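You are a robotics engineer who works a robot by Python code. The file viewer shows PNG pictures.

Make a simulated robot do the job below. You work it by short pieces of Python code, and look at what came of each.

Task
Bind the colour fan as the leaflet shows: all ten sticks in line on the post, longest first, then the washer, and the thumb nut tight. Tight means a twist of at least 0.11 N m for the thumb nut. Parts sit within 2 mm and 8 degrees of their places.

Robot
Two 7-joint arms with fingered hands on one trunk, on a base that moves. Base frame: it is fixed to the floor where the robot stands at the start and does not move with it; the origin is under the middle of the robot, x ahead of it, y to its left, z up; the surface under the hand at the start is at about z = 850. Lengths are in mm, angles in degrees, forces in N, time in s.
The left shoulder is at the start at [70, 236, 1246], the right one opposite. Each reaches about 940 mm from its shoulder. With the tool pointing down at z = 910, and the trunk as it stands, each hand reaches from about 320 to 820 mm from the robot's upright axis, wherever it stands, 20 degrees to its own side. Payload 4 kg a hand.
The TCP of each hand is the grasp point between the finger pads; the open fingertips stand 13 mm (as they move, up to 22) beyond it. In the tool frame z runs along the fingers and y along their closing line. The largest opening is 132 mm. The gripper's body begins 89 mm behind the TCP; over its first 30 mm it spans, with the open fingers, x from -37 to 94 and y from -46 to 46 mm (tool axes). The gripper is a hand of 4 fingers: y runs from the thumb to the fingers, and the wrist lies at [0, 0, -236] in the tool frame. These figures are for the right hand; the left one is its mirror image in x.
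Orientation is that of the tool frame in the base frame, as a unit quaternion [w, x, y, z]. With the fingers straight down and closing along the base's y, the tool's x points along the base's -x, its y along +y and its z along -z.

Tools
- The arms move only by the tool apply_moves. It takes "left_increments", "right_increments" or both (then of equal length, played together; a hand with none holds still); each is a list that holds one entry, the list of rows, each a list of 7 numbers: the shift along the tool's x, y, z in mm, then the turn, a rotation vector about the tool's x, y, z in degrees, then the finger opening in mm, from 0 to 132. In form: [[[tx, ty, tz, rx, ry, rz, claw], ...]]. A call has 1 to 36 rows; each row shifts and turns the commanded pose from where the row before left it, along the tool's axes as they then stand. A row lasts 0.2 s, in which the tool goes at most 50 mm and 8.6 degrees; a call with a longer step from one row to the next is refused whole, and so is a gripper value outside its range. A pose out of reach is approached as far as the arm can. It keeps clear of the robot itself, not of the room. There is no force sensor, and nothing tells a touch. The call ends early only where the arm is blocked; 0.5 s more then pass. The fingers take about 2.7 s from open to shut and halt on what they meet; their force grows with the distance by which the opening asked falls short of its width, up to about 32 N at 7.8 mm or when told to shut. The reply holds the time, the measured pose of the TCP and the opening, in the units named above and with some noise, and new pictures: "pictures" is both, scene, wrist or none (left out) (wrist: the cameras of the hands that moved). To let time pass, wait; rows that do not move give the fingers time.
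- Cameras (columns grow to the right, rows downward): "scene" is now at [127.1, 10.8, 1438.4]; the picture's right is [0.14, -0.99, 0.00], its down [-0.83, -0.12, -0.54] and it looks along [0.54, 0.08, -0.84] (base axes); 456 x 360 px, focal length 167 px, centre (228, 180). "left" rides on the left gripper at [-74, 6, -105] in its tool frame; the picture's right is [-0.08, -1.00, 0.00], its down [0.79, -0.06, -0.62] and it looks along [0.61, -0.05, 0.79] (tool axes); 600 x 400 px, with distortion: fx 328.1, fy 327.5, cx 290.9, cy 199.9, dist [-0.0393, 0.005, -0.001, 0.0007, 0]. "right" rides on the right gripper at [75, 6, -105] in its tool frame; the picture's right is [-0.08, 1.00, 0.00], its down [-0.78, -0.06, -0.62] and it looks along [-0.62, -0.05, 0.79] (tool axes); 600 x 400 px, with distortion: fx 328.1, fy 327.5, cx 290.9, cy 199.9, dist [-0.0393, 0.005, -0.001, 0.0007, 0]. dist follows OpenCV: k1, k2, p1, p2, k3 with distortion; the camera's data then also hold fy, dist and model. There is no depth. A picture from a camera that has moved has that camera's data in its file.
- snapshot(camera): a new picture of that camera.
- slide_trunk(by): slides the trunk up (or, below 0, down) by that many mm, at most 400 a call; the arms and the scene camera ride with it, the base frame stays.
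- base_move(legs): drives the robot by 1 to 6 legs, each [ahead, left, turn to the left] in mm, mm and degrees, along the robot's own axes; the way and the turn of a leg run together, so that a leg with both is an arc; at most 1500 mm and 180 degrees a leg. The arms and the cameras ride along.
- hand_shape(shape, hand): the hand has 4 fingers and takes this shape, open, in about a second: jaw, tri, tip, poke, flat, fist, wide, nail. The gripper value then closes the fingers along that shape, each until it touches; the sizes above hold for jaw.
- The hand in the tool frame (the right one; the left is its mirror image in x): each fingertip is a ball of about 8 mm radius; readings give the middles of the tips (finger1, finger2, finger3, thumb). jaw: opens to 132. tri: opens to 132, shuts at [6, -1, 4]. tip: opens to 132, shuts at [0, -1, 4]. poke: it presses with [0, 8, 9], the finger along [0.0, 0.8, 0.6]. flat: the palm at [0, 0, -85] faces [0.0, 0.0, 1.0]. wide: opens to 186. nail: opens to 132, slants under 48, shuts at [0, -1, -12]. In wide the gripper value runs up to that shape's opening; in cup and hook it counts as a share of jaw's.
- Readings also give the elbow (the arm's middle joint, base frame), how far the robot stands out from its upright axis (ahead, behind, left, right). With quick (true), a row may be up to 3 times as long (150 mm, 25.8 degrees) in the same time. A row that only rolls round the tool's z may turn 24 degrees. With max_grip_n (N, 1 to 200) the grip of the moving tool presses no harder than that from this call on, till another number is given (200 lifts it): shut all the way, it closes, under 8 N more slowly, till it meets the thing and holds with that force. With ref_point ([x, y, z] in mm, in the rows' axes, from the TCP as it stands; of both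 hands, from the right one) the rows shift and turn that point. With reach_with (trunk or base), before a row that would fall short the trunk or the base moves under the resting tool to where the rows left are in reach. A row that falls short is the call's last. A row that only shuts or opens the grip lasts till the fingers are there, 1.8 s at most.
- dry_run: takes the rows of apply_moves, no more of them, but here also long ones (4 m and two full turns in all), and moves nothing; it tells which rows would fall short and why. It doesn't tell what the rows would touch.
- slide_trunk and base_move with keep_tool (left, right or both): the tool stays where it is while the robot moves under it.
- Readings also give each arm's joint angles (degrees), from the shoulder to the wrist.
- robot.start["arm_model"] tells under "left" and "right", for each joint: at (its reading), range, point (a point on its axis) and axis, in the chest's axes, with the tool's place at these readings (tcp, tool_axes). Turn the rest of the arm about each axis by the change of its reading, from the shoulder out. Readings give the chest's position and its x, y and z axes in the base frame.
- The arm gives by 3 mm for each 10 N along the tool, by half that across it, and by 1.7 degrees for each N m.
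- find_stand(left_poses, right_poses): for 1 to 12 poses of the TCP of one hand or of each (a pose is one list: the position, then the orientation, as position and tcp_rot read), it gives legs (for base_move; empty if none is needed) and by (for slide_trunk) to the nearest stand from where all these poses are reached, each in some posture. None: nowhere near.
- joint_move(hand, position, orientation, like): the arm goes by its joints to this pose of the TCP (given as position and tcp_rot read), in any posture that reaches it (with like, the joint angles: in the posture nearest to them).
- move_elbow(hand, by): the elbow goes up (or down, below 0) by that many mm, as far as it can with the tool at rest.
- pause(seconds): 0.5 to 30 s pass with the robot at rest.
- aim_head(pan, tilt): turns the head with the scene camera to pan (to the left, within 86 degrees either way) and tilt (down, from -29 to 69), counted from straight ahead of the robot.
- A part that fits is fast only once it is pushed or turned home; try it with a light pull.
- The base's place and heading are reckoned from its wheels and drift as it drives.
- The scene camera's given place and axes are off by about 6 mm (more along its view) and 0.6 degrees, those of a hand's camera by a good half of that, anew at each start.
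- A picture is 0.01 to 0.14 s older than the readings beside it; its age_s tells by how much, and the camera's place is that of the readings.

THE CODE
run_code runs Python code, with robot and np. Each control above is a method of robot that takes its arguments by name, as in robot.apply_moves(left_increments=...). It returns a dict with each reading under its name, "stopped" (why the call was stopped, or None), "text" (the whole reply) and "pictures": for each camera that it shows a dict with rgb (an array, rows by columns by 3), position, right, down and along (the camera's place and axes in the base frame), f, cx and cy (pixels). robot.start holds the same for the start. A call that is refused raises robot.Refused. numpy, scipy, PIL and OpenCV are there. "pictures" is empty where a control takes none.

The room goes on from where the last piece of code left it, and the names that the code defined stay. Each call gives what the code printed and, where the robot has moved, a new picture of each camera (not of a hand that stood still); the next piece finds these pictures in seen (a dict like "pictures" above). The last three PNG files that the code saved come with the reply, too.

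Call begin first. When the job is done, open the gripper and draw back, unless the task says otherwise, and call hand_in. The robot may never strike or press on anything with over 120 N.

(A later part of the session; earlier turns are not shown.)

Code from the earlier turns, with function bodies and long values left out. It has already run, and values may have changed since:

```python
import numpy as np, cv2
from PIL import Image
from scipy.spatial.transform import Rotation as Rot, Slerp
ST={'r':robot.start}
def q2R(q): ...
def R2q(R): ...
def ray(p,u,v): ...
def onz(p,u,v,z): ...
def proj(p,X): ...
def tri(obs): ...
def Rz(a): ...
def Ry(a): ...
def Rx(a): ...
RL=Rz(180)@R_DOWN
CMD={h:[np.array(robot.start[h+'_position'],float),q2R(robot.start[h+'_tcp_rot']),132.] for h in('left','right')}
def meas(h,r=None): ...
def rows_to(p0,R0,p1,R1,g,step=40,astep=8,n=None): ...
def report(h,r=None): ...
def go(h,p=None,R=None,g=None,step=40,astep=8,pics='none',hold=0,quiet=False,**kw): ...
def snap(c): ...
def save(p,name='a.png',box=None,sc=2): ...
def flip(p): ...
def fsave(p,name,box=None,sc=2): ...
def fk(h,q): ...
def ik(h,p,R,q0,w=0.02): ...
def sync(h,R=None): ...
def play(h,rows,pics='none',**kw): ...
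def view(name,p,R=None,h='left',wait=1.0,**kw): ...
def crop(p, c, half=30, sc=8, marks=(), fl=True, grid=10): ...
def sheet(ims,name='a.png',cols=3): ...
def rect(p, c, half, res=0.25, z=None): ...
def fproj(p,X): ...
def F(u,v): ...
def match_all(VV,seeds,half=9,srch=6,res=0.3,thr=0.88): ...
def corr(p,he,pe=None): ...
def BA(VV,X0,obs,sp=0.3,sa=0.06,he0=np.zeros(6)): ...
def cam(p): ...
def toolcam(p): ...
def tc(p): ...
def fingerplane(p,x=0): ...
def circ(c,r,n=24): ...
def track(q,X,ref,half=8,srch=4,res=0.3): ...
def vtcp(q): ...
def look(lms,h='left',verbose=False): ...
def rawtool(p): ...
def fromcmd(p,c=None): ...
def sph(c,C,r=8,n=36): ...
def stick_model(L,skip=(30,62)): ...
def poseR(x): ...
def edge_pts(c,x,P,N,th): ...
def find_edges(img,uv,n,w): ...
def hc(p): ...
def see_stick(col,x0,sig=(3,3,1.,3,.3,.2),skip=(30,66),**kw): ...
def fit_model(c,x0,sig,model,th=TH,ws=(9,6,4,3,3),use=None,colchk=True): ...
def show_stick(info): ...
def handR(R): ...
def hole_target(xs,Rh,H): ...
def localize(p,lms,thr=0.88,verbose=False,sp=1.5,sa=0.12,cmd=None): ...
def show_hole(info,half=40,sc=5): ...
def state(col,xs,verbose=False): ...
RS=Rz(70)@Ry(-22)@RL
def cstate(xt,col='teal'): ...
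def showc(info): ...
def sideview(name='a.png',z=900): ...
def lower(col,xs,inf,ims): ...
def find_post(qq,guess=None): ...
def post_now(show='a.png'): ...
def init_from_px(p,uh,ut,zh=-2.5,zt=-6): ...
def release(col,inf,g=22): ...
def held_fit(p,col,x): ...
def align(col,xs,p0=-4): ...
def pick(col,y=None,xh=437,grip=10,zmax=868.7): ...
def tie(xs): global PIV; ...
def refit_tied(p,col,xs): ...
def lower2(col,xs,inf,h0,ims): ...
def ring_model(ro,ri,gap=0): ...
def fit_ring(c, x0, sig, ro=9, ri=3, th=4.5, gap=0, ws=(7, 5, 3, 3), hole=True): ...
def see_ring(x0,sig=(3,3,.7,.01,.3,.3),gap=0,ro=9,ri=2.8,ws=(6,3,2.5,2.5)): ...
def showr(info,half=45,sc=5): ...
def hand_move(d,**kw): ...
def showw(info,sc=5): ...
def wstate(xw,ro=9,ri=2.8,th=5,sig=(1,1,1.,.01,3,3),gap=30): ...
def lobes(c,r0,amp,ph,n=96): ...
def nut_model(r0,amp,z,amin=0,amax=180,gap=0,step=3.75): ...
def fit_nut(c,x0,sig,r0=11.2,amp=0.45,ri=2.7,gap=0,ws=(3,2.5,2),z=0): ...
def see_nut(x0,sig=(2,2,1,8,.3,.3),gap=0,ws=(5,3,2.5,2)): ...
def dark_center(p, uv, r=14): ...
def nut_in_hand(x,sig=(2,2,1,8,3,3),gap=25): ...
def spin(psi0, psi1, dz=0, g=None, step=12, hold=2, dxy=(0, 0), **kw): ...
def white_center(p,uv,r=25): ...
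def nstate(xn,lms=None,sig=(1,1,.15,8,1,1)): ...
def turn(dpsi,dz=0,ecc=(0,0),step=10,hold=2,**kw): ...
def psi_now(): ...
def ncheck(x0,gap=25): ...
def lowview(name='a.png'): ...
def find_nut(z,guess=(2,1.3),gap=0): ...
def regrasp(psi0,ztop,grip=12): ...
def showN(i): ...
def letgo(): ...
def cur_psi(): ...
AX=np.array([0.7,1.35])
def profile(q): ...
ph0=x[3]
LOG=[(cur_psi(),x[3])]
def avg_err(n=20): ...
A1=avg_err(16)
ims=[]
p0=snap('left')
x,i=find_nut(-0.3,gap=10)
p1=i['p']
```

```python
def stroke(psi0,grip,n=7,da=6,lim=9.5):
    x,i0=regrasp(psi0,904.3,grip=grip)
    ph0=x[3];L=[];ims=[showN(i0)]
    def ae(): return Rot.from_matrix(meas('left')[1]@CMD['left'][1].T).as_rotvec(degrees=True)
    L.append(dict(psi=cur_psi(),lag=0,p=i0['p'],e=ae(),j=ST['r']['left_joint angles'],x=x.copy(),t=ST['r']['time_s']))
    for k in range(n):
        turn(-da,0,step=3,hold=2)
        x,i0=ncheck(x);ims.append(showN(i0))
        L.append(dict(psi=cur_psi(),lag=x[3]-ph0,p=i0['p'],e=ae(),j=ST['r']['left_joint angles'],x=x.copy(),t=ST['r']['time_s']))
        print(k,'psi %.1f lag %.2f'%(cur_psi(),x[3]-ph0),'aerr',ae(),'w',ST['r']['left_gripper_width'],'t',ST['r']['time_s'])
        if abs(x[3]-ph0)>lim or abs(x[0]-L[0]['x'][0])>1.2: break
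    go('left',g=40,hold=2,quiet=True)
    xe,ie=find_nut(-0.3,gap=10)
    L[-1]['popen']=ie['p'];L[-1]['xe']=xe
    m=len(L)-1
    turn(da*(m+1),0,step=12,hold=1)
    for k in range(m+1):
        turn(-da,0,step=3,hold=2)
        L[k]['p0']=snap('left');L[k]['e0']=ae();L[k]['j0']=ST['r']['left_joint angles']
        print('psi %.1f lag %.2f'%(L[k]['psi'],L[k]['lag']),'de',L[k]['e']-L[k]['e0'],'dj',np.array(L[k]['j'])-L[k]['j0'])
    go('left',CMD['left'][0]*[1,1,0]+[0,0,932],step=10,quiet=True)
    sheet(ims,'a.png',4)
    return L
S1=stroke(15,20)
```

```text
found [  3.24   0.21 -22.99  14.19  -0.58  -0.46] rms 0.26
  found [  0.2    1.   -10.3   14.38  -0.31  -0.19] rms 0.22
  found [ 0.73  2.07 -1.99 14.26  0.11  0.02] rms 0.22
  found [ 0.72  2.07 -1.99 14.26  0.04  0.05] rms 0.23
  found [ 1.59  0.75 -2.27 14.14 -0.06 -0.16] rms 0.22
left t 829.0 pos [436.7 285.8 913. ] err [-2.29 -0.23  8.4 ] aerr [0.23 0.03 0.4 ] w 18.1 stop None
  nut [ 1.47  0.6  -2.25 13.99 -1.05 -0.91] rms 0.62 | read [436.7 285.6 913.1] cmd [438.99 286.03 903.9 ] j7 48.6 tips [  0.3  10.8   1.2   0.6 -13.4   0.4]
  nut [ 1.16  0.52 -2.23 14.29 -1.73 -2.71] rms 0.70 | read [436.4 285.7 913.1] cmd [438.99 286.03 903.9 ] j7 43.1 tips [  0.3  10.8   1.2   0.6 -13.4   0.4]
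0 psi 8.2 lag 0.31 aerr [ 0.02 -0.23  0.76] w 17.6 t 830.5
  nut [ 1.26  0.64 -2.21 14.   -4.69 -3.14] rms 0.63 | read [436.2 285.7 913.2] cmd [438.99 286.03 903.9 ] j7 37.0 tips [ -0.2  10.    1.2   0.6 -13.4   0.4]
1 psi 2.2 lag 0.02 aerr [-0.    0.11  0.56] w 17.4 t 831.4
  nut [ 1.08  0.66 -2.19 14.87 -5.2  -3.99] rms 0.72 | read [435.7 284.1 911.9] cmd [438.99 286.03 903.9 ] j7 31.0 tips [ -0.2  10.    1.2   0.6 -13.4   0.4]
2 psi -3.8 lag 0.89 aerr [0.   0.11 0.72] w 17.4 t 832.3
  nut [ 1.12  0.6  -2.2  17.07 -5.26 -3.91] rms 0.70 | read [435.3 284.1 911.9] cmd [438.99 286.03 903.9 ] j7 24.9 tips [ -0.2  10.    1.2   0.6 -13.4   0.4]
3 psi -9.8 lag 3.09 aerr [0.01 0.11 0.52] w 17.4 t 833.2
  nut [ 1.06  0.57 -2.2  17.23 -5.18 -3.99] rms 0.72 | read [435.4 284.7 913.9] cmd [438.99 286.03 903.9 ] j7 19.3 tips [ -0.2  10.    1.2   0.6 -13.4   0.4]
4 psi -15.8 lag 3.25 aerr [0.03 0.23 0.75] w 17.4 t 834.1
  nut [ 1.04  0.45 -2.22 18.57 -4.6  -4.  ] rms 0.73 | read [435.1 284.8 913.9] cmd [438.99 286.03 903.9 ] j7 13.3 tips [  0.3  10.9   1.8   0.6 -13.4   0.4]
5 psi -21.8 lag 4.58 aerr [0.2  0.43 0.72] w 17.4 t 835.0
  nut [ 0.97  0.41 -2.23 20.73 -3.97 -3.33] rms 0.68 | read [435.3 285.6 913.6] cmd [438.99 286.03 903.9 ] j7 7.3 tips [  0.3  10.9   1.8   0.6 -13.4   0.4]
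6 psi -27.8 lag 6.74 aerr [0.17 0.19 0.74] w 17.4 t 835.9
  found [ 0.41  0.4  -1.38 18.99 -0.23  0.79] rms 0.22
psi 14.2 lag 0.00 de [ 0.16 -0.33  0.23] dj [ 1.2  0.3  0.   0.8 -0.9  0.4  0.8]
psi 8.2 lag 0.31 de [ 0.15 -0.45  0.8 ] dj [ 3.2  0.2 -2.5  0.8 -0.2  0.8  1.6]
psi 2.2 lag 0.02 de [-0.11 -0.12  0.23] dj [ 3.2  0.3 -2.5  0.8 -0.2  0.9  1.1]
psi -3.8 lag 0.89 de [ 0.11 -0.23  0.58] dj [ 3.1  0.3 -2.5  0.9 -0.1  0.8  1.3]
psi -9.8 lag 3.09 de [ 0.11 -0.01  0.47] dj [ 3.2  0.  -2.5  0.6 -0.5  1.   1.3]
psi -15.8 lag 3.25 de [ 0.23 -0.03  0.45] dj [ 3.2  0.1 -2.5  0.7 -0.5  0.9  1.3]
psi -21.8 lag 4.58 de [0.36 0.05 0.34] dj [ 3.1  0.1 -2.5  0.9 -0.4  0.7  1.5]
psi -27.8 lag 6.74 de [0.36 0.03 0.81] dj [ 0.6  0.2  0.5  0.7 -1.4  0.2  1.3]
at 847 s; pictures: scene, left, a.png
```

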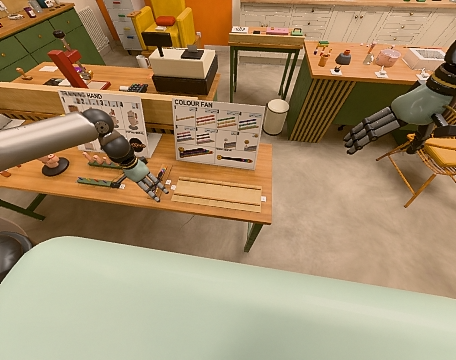

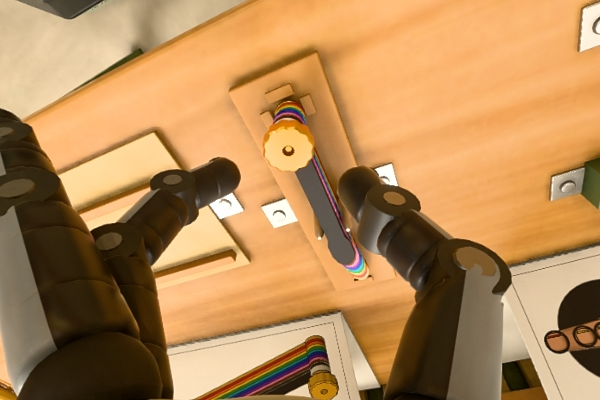

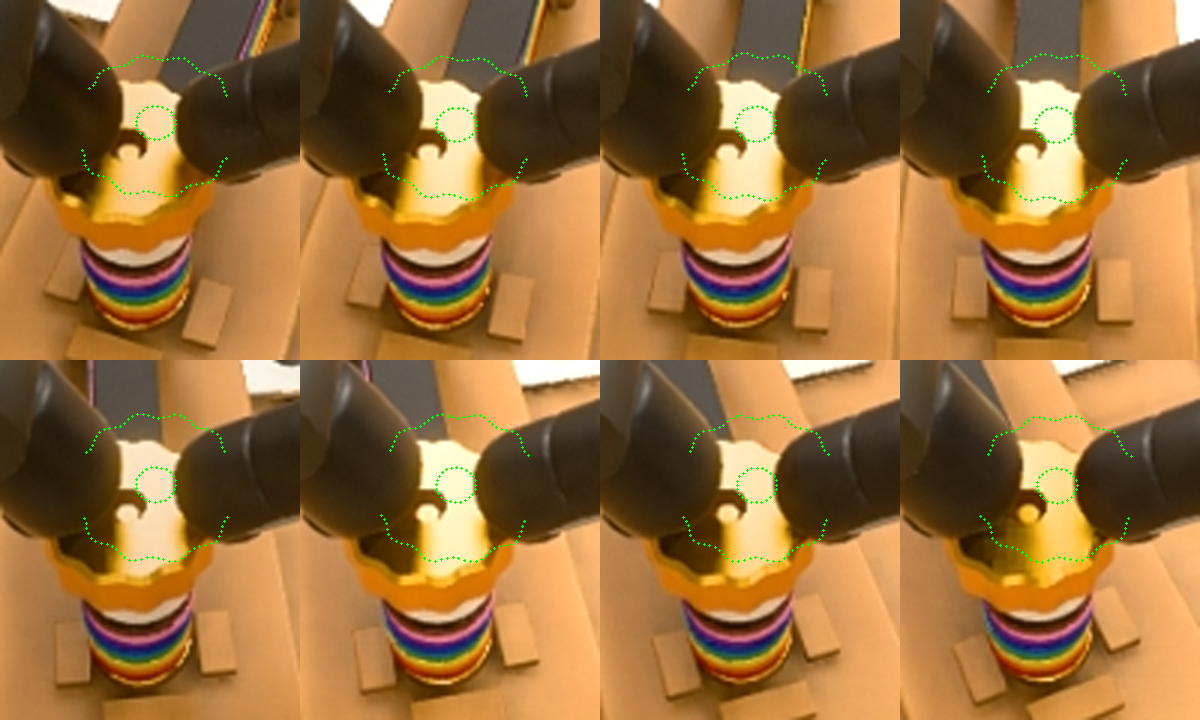

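```python
import cv2
from scipy.optimize import least_squares
print(S1[0]['p'].keys())
sheet([crop(S1[3]['p'],(300,200),(300,200),1,grid=0),crop(S1[3]['p0'],(300,200),(300,200),1,grid=0)],'a.png',2)
```

```text
dict_keys(['position', 'right', 'down', 'along', 'f', 'cx', 'cy', 'fy', 'dist', 'model', 'age_s', 'rgb'])
at 847 s; pictures: a.png
```

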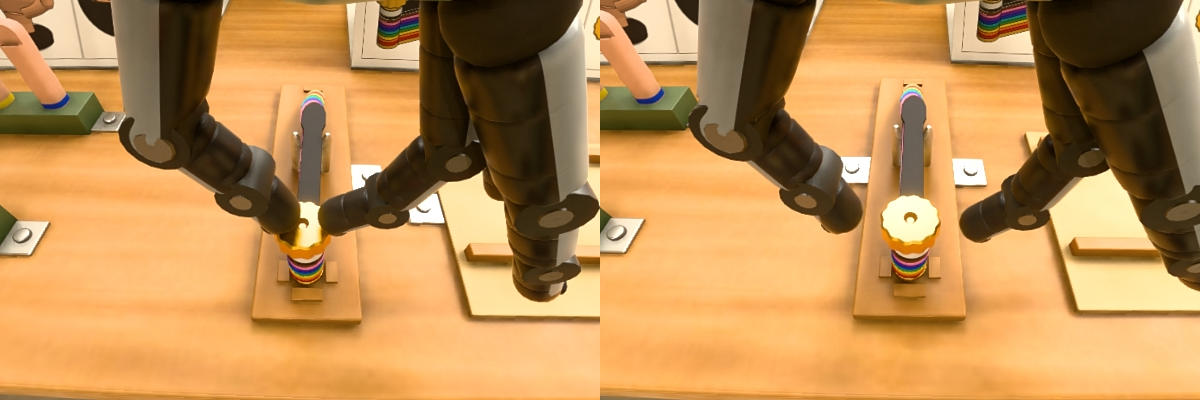

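```python
def relpose(pa,pb,dbg=None):
    # pose change of camera from picture a (reference) to picture b, in the base frame
    qa=cam(pa)
    def prep(p):
        g=cv2.cvtColor(p['rgb'],cv2.COLOR_RGB2GRAY).astype(np.float32)
        l=np.log(g+10);h=cv2.GaussianBlur(l,(0,0),0.8)-cv2.GaussianBlur(l,(0,0),6)
        hsv=cv2.cvtColor(p['rgb'],cv2.COLOR_RGB2HSV)
        dark=(cv2.GaussianBlur(hsv[...,2],(0,0),1.5)<75).astype(np.uint8)
        dark=cv2.morphologyEx(dark,cv2.MORPH_OPEN,np.ones((9,9),np.uint8))
        return np.clip(128+h*300,0,255).astype(np.uint8),cv2.dilate(dark,np.ones((41,41),np.uint8))
    ga,ma=prep(pa);gb,mb=prep(pb)
    m=((ma|mb)==0).astype(np.uint8)*255
    m[:8]=0;m[-8:]=0;m[:,:8]=0;m[:,-8:]=0
    pts=cv2.goodFeaturesToTrack(ga,500,0.002,6,mask=m,blockSize=7)
    p2,st,er=cv2.calcOpticalFlowPyrLK(ga,gb,pts,None,winSize=(17,17),maxLevel=3)
    p3,st2,er=cv2.calcOpticalFlowPyrLK(gb,ga,p2,None,winSize=(17,17),maxLevel=3)
    ok=(st[:,0]==1)&(st2[:,0]==1)&(np.linalg.norm(p3-pts,axis=2)[:,0]<0.15)
    A=pts[ok,0];B=p2[ok,0];X=[];keep=[]
    for i,(u,v) in enumerate(A):
        w=onz(qa,u,v,851)
        o,d=ray(qa,u,v)
        if w[0]<376: w=onz(qa,u,v,0) if w[0]<365 else None
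        elif w[0]>650 or (abs(w[1]-287)<17 and w[0]<640 and w[0]>415): w=None
        elif abs(w[1]-287)<33: w=onz(qa,u,v,857)
        elif w[1]>450: w=onz(qa,u,v,860)
        if w is not None and d[2]<0: X.append(w);keep.append(i)
    X=np.array(X);A=A[keep];B=B[keep]
    c=np.array([437,287,903.])
    def res(z):
        Rm=Rot.from_rotvec(z[3:],degrees=True).as_matrix();q=dict(qa)
        q['position']=c+Rm@(qa['position']-c)+z[:3]
        for k in('right','down','along'): q[k]=Rm@qa[k]
        return (fproj(q,X)-B-(fproj(qa,X)-A)).ravel()
    s=least_squares(res,np.zeros(6),loss='soft_l1',f_scale=0.5)
    s=least_squares(res,s.x,loss='cauchy',f_scale=0.15)
    r=np.linalg.norm(res(s.x).reshape(-1,2),axis=1)
    cov=np.linalg.inv(s.jac.T@s.jac)*np.median(r)**2
    if dbg:
        im=pa['rgb'].copy()
        for (u,v),e in zip(A,r): cv2.circle(im,(int(u),int(v)),2,(0,255,0) if e<0.35 else (255,0,0),-1)
        Image.fromarray(im).save(dbg)
    return s.x,len(X),np.median(r),np.sqrt(cov[5,5])
for k,l in enumerate(S1):
    z,n,r,sd=relpose(l['p0'],l['p'],'a.png' if k==3 else None)
    print('psi %.1f'%l['psi'],np.round(z,2),n,'%.2f px'%r,'sd %.3f'%sd)
z,n,r,sd=relpose(S1[-1]['p0'],S1[-1]['popen']);print('open',np.round(z,2),n,r,sd)
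```

```text
psi 14.2 [ 0.87 -1.42  5.07  0.1  -0.22  0.18] 58 0.30 px sd 0.022
psi 8.2 [ 0.01 -1.93  5.02  0.04 -0.4   0.77] 69 0.30 px sd 0.026
psi 2.2 [-0.17 -1.48  4.78  0.04 -0.19  0.35] 87 0.38 px sd 0.032
psi -3.8 [-0.16 -1.39  5.02  0.13 -0.37  0.53] 44 0.28 px sd 0.024
psi -9.8 [-0.07 -1.73  5.13  0.16 -0.03  0.5 ] 46 0.53 px sd 0.064
psi -15.8 [-0.34 -1.06  5.29  0.17 -0.05  0.35] 31 0.22 px sd 0.034
psi -21.8 [-0.78 -1.52  4.85  0.26 -0.21  0.43] 38 0.31 px sd 0.037
psi -27.8 [-2.26 -0.93  4.97  0.31  0.05  0.57] 28 0.30 px sd 0.052
open [-0.55  0.5  -1.24  0.14 -0.01  0.04] 103 0.3153680022399751 0.029802240293285463
at 847 s; pictures: a.png
```

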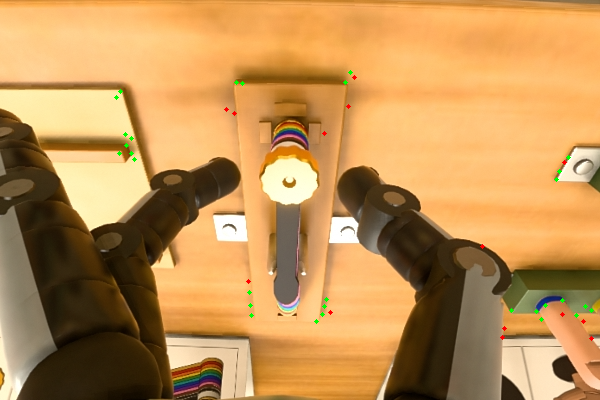

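```python
def ae(): return Rot.from_matrix(meas('left')[1]@CMD['left'][1].T).as_rotvec(degrees=True)
def approach(psi0,ztop):
    go('left',[437,285,ztop+24],Rz(psi0)@RL,g=38,hold=2,quiet=True)
    x,i0=find_nut(-22)
    dph=((x[3]-15+15)%30)-15
    hand_move([*(x[:2]-AX),-12],R=Rz(dph)@CMD['left'][1],step=6,hold=2,quiet=True)
    x,i1=find_nut(-10)
    hand_move([*((x[:2]-AX)*0.8),-(CMD['left'][0][2]-ztop)],step=4,hold=2,quiet=True)
    for k in range(4):
        x,i2=find_nut(1,gap=10)
        if np.abs(x[:2]-AX).max()<0.6: break
        hand_move([*((x[:2]-AX)*0.8),0],hold=2,quiet=True)
    return x,i2
x,ia=approach(15,901.8);report('left');ja=ST['r']['left_joint angles'];pa=ia['p']
play('left',[[0,0,0,0,0,0,0]]*4,max_grip_n=16);report('left');jb=ST['r']['left_joint angles']
x,ib=ncheck(x);pb=ib['p'];ph0=x[3];x0=x.copy()
print(np.array(jb)-ja,relpose(pa,pb))
sheet([showN(ia),showN(ib)],'a.png',2)
```

```text
found [  1.45   0.91 -22.84   5.5   -0.69  -1.09] rms 0.24
  found [  1.69   2.48 -11.12  15.47  -0.26  -0.11] rms 0.22
  found [ 0.53  1.42  0.75 15.34 -0.41 -0.13] rms 0.22
left t 851.4 pos [436.5 285.8 905.5] err [-2.04  0.05  3.7 ] aerr [ 0.35 -0.1   0.23] w 38.4 stop None
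left t 853.7 pos [436.4 285.8 905.2] err [-2.14  0.05  3.4 ] aerr [ 0.35 -0.1   0.23] w 21.5 stop None
  nut [ 0.97  1.59  0.86 14.89 -0.57 -0.36] rms 0.22 | read [436.4 285.8 905.2] cmd [438.54 285.75 901.8 ] j7 39.9 tips [  0.9  15.7   3.7   0.2 -18.8   3.2]
[-0.1  0.   0.   0.   0.   0.   0. ] (array([-0.11, -0.01, -0.38, -0.01,  0.01,  0.01]), 54, np.float64(0.13324613733828253), np.float64(0.010649396695618358))
at 854 s; pictures: scene, left, a.png
```

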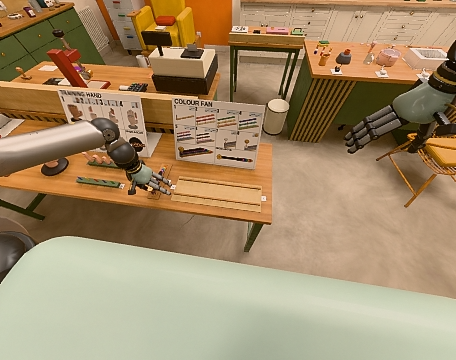

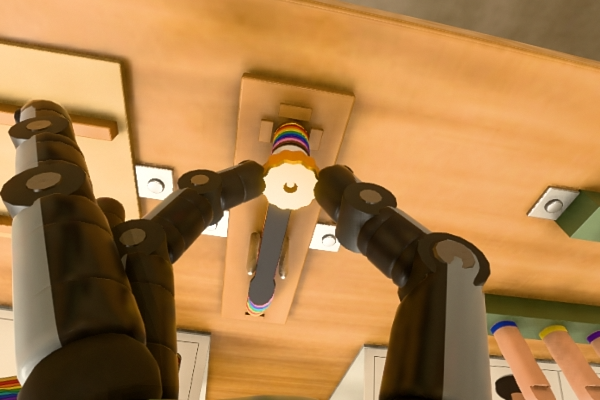

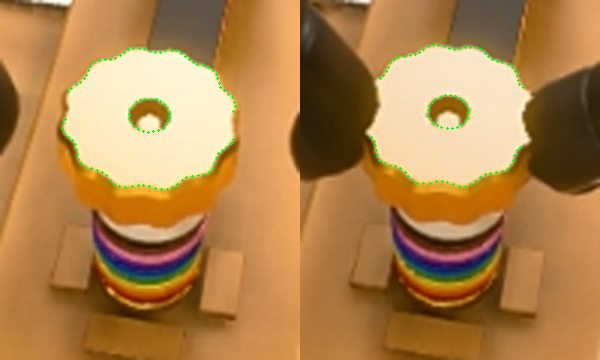

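```python
go('left',CMD['left'][0]+[0,0,-1.3],hold=1)
x,ib=ncheck(x);ph0=x[3];x0=x.copy();ims=[showN(ib)]
for k in range(4):
    turn(-6,0,step=3,hold=1)
    x,ic=ncheck(x);ims.append(showN(ic))
    print(k,'psi %.1f lag %.2f'%(cur_psi(),x[3]-ph0),'aerr',ae(),'w',ST['r']['left_gripper_width'],'t',ST['r']['time_s'])
    if abs(x[3]-ph0)>9.5 or abs(x[0]-x0[0])>1.2: break
jc=ST['r']['left_joint angles'];PC=[ic['p']]
for k in range(3):
    ST['r']=robot.pause(seconds=0.5);x,i_=ncheck(x);PC.append(i_['p'])
go('left',g=38,hold=3);jd=ST['r']['left_joint angles']
xd,idd=find_nut(1,gap=10);ims.append(showN(idd))
print('dj',np.array(jc)-jd)
for p in PC:
    z,n,r,sd=relpose(idd['p'],p);print(np.round(z,3),n,'%.2f %.3f'%(r,sd),'torque ~%.2f'%(z[5]/1.7))
sheet(ims,'a.png',3)
```

```text
left t 854.4 pos [437.  286.4 905.1] err [-1.54  0.65  4.6 ] aerr [ 0.35 -0.1   0.23] w 21.5 stop None
  nut [ 1.08  1.54  1.   14.81 -0.82 -0.34] rms 0.26 | read [437.  286.4 905.1] cmd [438.54 285.75 900.5 ] j7 39.8 tips [  0.9  15.7   3.7   0.2 -18.8   3.2]
  nut [ 1.    1.55  1.1  20.13 -0.73 -0.7 ] rms 0.22 | read [436.9 286.7 905.1] cmd [438.54 285.75 900.5 ] j7 33.7 tips [  0.9  15.7   3.7   0.2 -18.8   3.2]
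0 psi -0.5 lag 5.32 aerr [ 0.11 -0.12  0.39] w 21.5 t 855.2
  nut [ 0.96  1.68  1.16 24.53 -0.61 -1.36] rms 0.22 | read [435.3 287.7 903.5] cmd [438.54 285.75 900.5 ] j7 27.8 tips [  0.1  17.    4.    0.4 -20.2   2.8]
1 psi -6.5 lag 9.72 aerr [-0.11  0.12  0.66] w 21.5 t 855.9
  nut [ 0.9   1.69  1.18 24.61 -0.36 -1.44] rms 0.23 | read [435.3 287.7 903.5] cmd [438.54 285.75 900.5 ] j7 27.8 tips [  0.1  17.    4.    0.4 -20.2   2.8]
  nut [ 0.9   1.7   1.21 24.42 -0.45 -1.36] rms 0.23 | read [435.3 287.7 903.5] cmd [438.54 285.75 900.5 ] j7 27.8 tips [  0.3  15.7   4.4   0.4 -20.2   2.8]
  nut [ 0.88  1.7   1.24 24.44 -0.46 -1.3 ] rms 0.23 | read [435.3 287.7 903.5] cmd [438.54 285.75 900.5 ] j7 27.8 tips [  0.3  15.7   4.4   0.4 -20.2   2.8]
left t 859.7 pos [435.4 287.6 903.5] err [-3.14  1.85  3.  ] aerr [-0.11  0.12  0.19] w 38.7 stop None
  found [ 0.62  0.84  1.4  -3.63 -0.61  0.34] rms 0.21
dj [0.  0.1 0.1 0.  0.  0.  0.4]
[-0.03  0.01 -0.02 -0.02  0.03  0.36] 49 0.21 0.026 torque ~0.21
[-0.06  0.1   0.04 -0.06  0.01  0.4 ] 54 0.22 0.020 torque ~0.24
[-0.07  0.08  0.07 -0.06  0.    0.41] 49 0.18 0.020 torque ~0.24
[-0.08  0.1   0.07 -0.07 -0.01  0.39] 51 0.21 0.024 torque ~0.23
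at 860 s; pictures: scene, left, a.png
```

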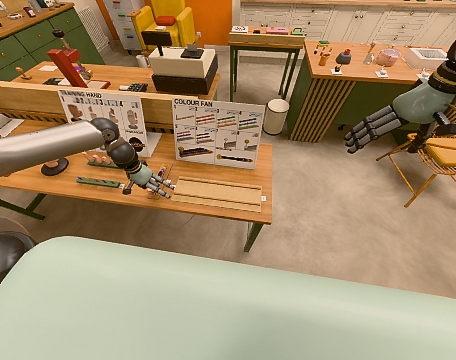

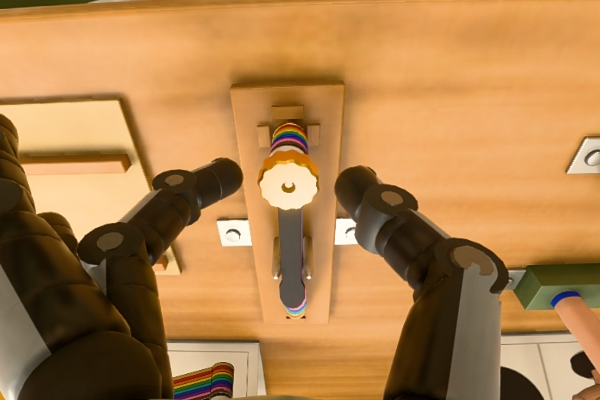

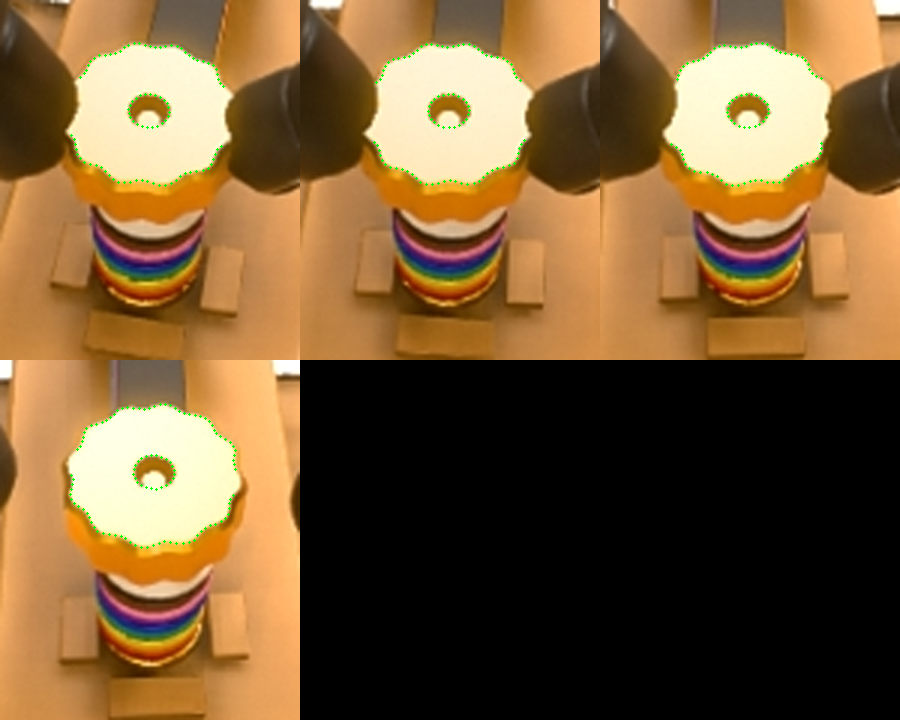

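```python
go('left',CMD['left'][0]*[1,1,0]+[0,0,935],step=10,quiet=True)
turn(-cur_psi(),step=20,hold=0)
ql=lowview('a.png')
go('left',[520,287,945],RL,g=90,hold=2,quiet=True)
qt=cam(snap('left'))
go('left',[600,287,960],Ry(15)@RL,g=90,hold=2,quiet=True)
qt2=cam(snap('left'))
sheet([crop(qt,fproj(qt,[530,287,878])[0],(50,120),4),crop(qt2,fproj(qt2,[540,287,878])[0],(50,120),4)],'b.png',2)
go('left',[480,270,945],RL,g=90,quiet=True)
print(RS)
```

```text
[[ 0.32  0.94  0.13]
 [ 0.87 -0.34  0.35]
 [ 0.37 -0.   -0.93]]
at 871 s; pictures: scene, left, a.png, b.png
```

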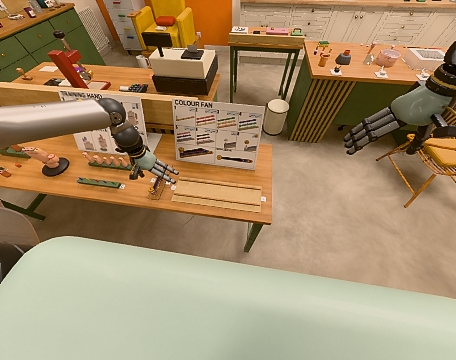

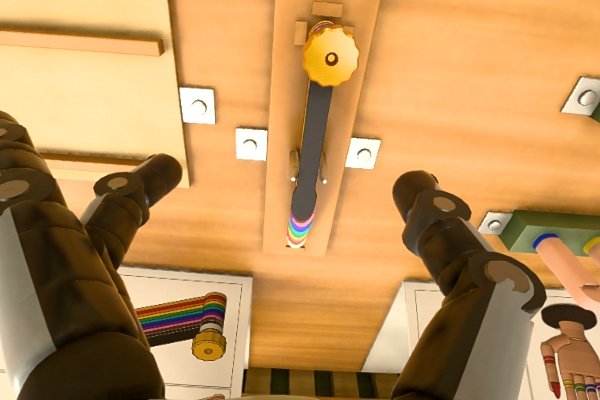

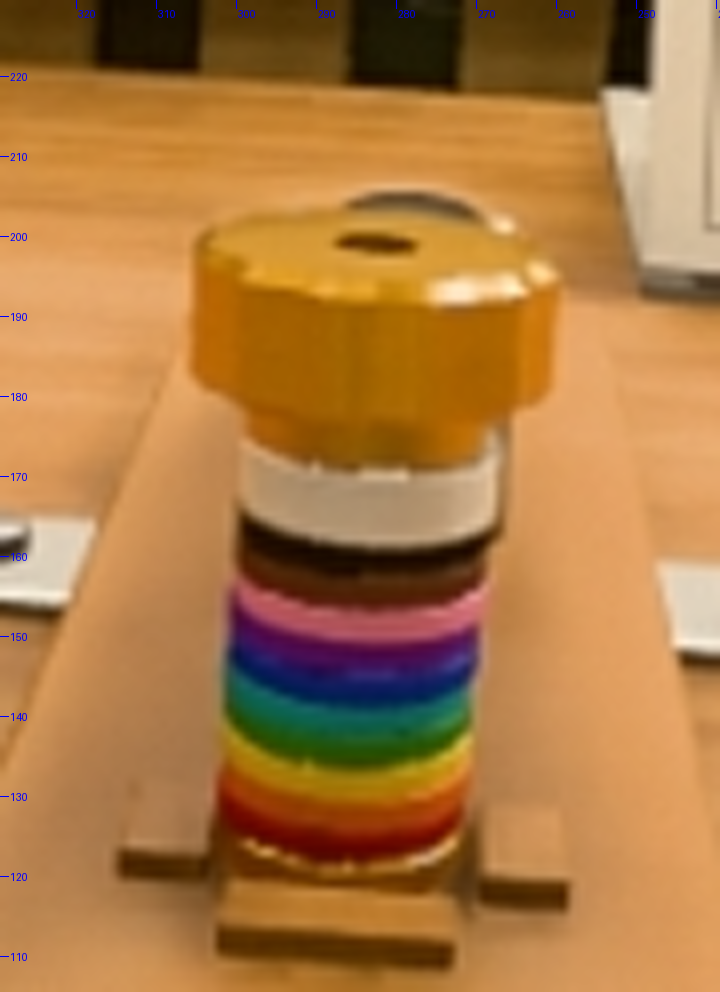

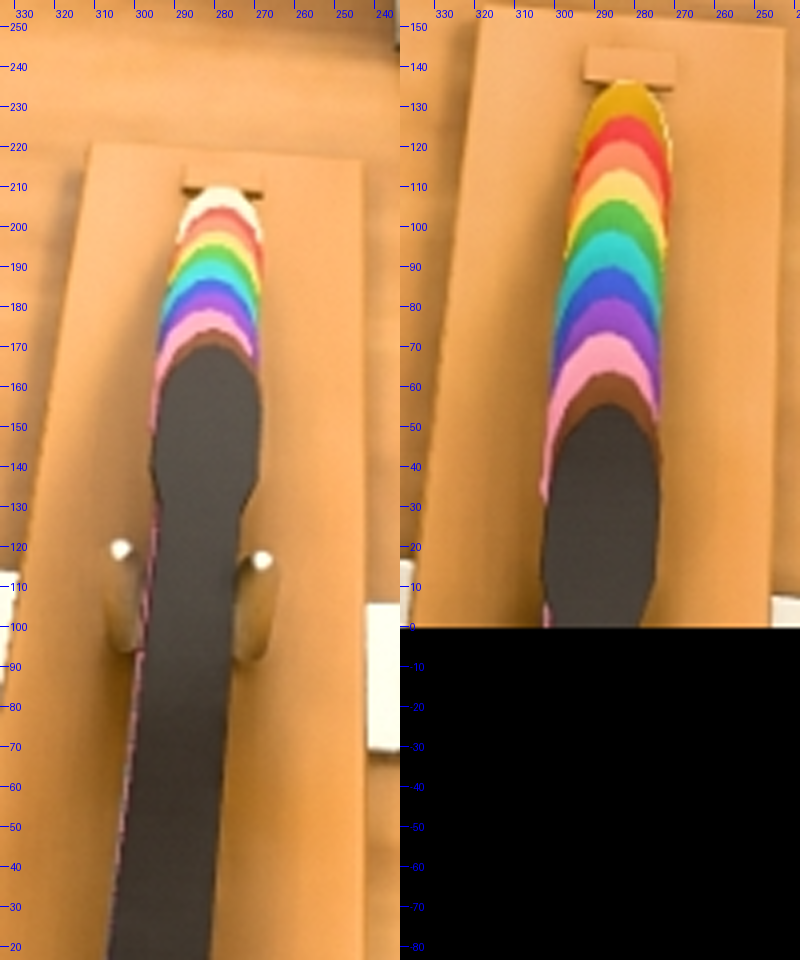

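```python
go('left',[455,235,945],RL,g=110,quiet=True)
go('left',[450,240,915],RS,hold=2,quiet=True)
qs=cam(snap('left'))
sheet([crop(qs,fproj(qs,[490,287,878])[0],(165,75),4)],'a.png',1)
go('left',[450,235,960],RL,g=110,quiet=True)
go('left',[400,260,1070],RL,g=132,hold=3)
ST['r']=robot.pause(seconds=3)
p=snap('left');Image.fromarray(np.ascontiguousarray(p['rgb'][::-1,::-1])).resize((1200,800),Image.BICUBIC).save('b.png')
```

```text
left t 878.7 pos [ 396.5  262.2 1074.3] err [-3.5  2.2  4.3] aerr [0.11 0.23 0.23] w 131.7 stop None
at 882 s; pictures: scene, left, a.png, b.png
```

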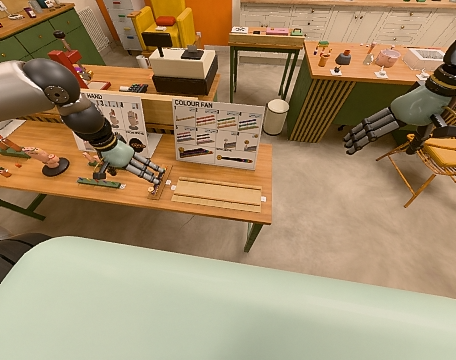

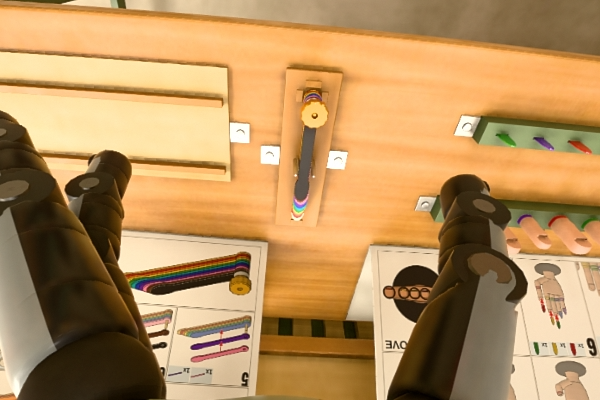

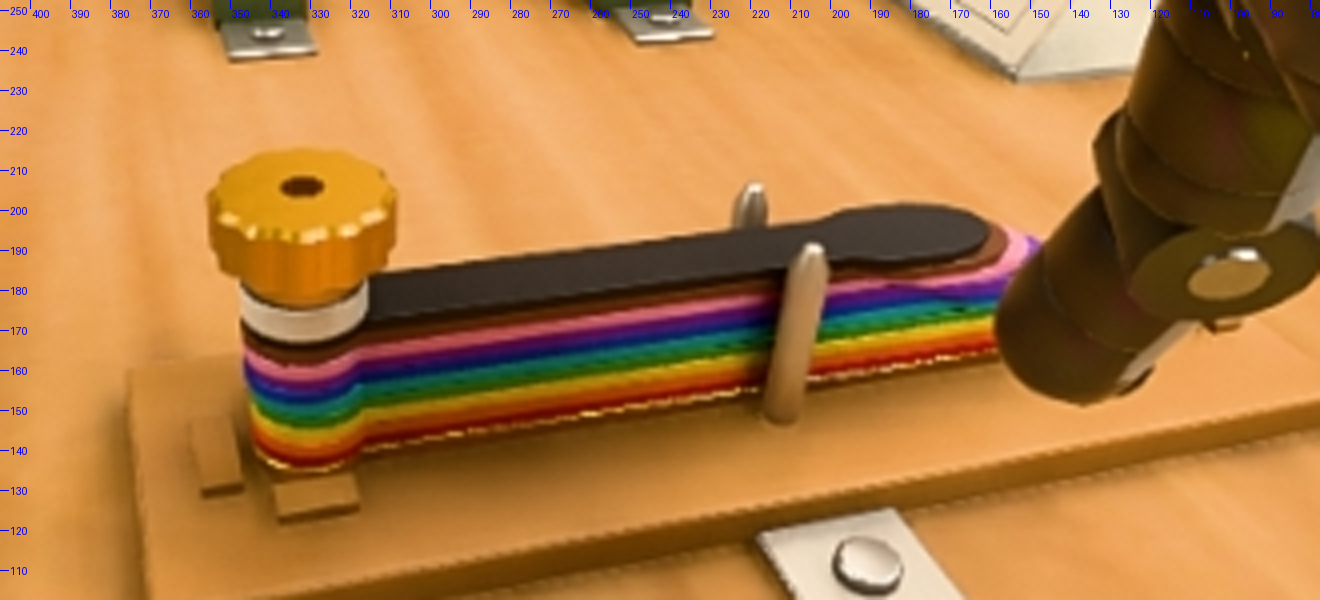

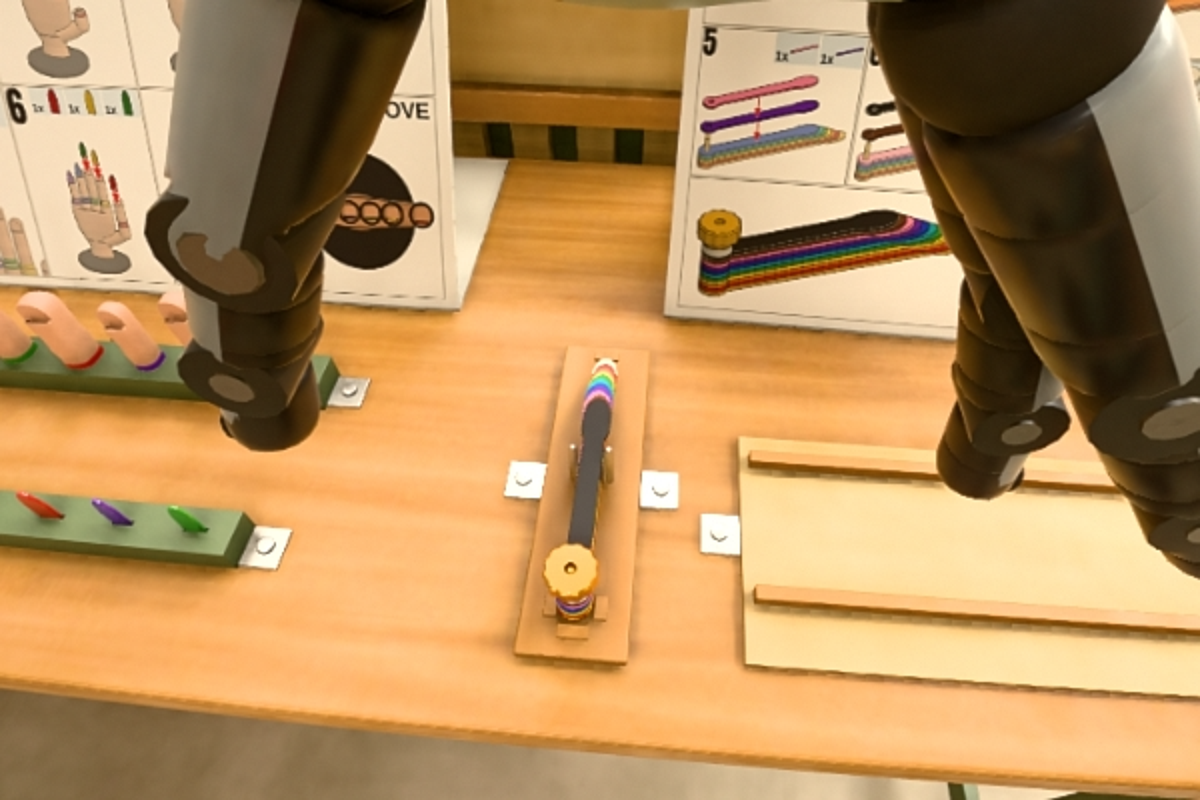

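Request:
hand_in()

```text
Handed in.
```

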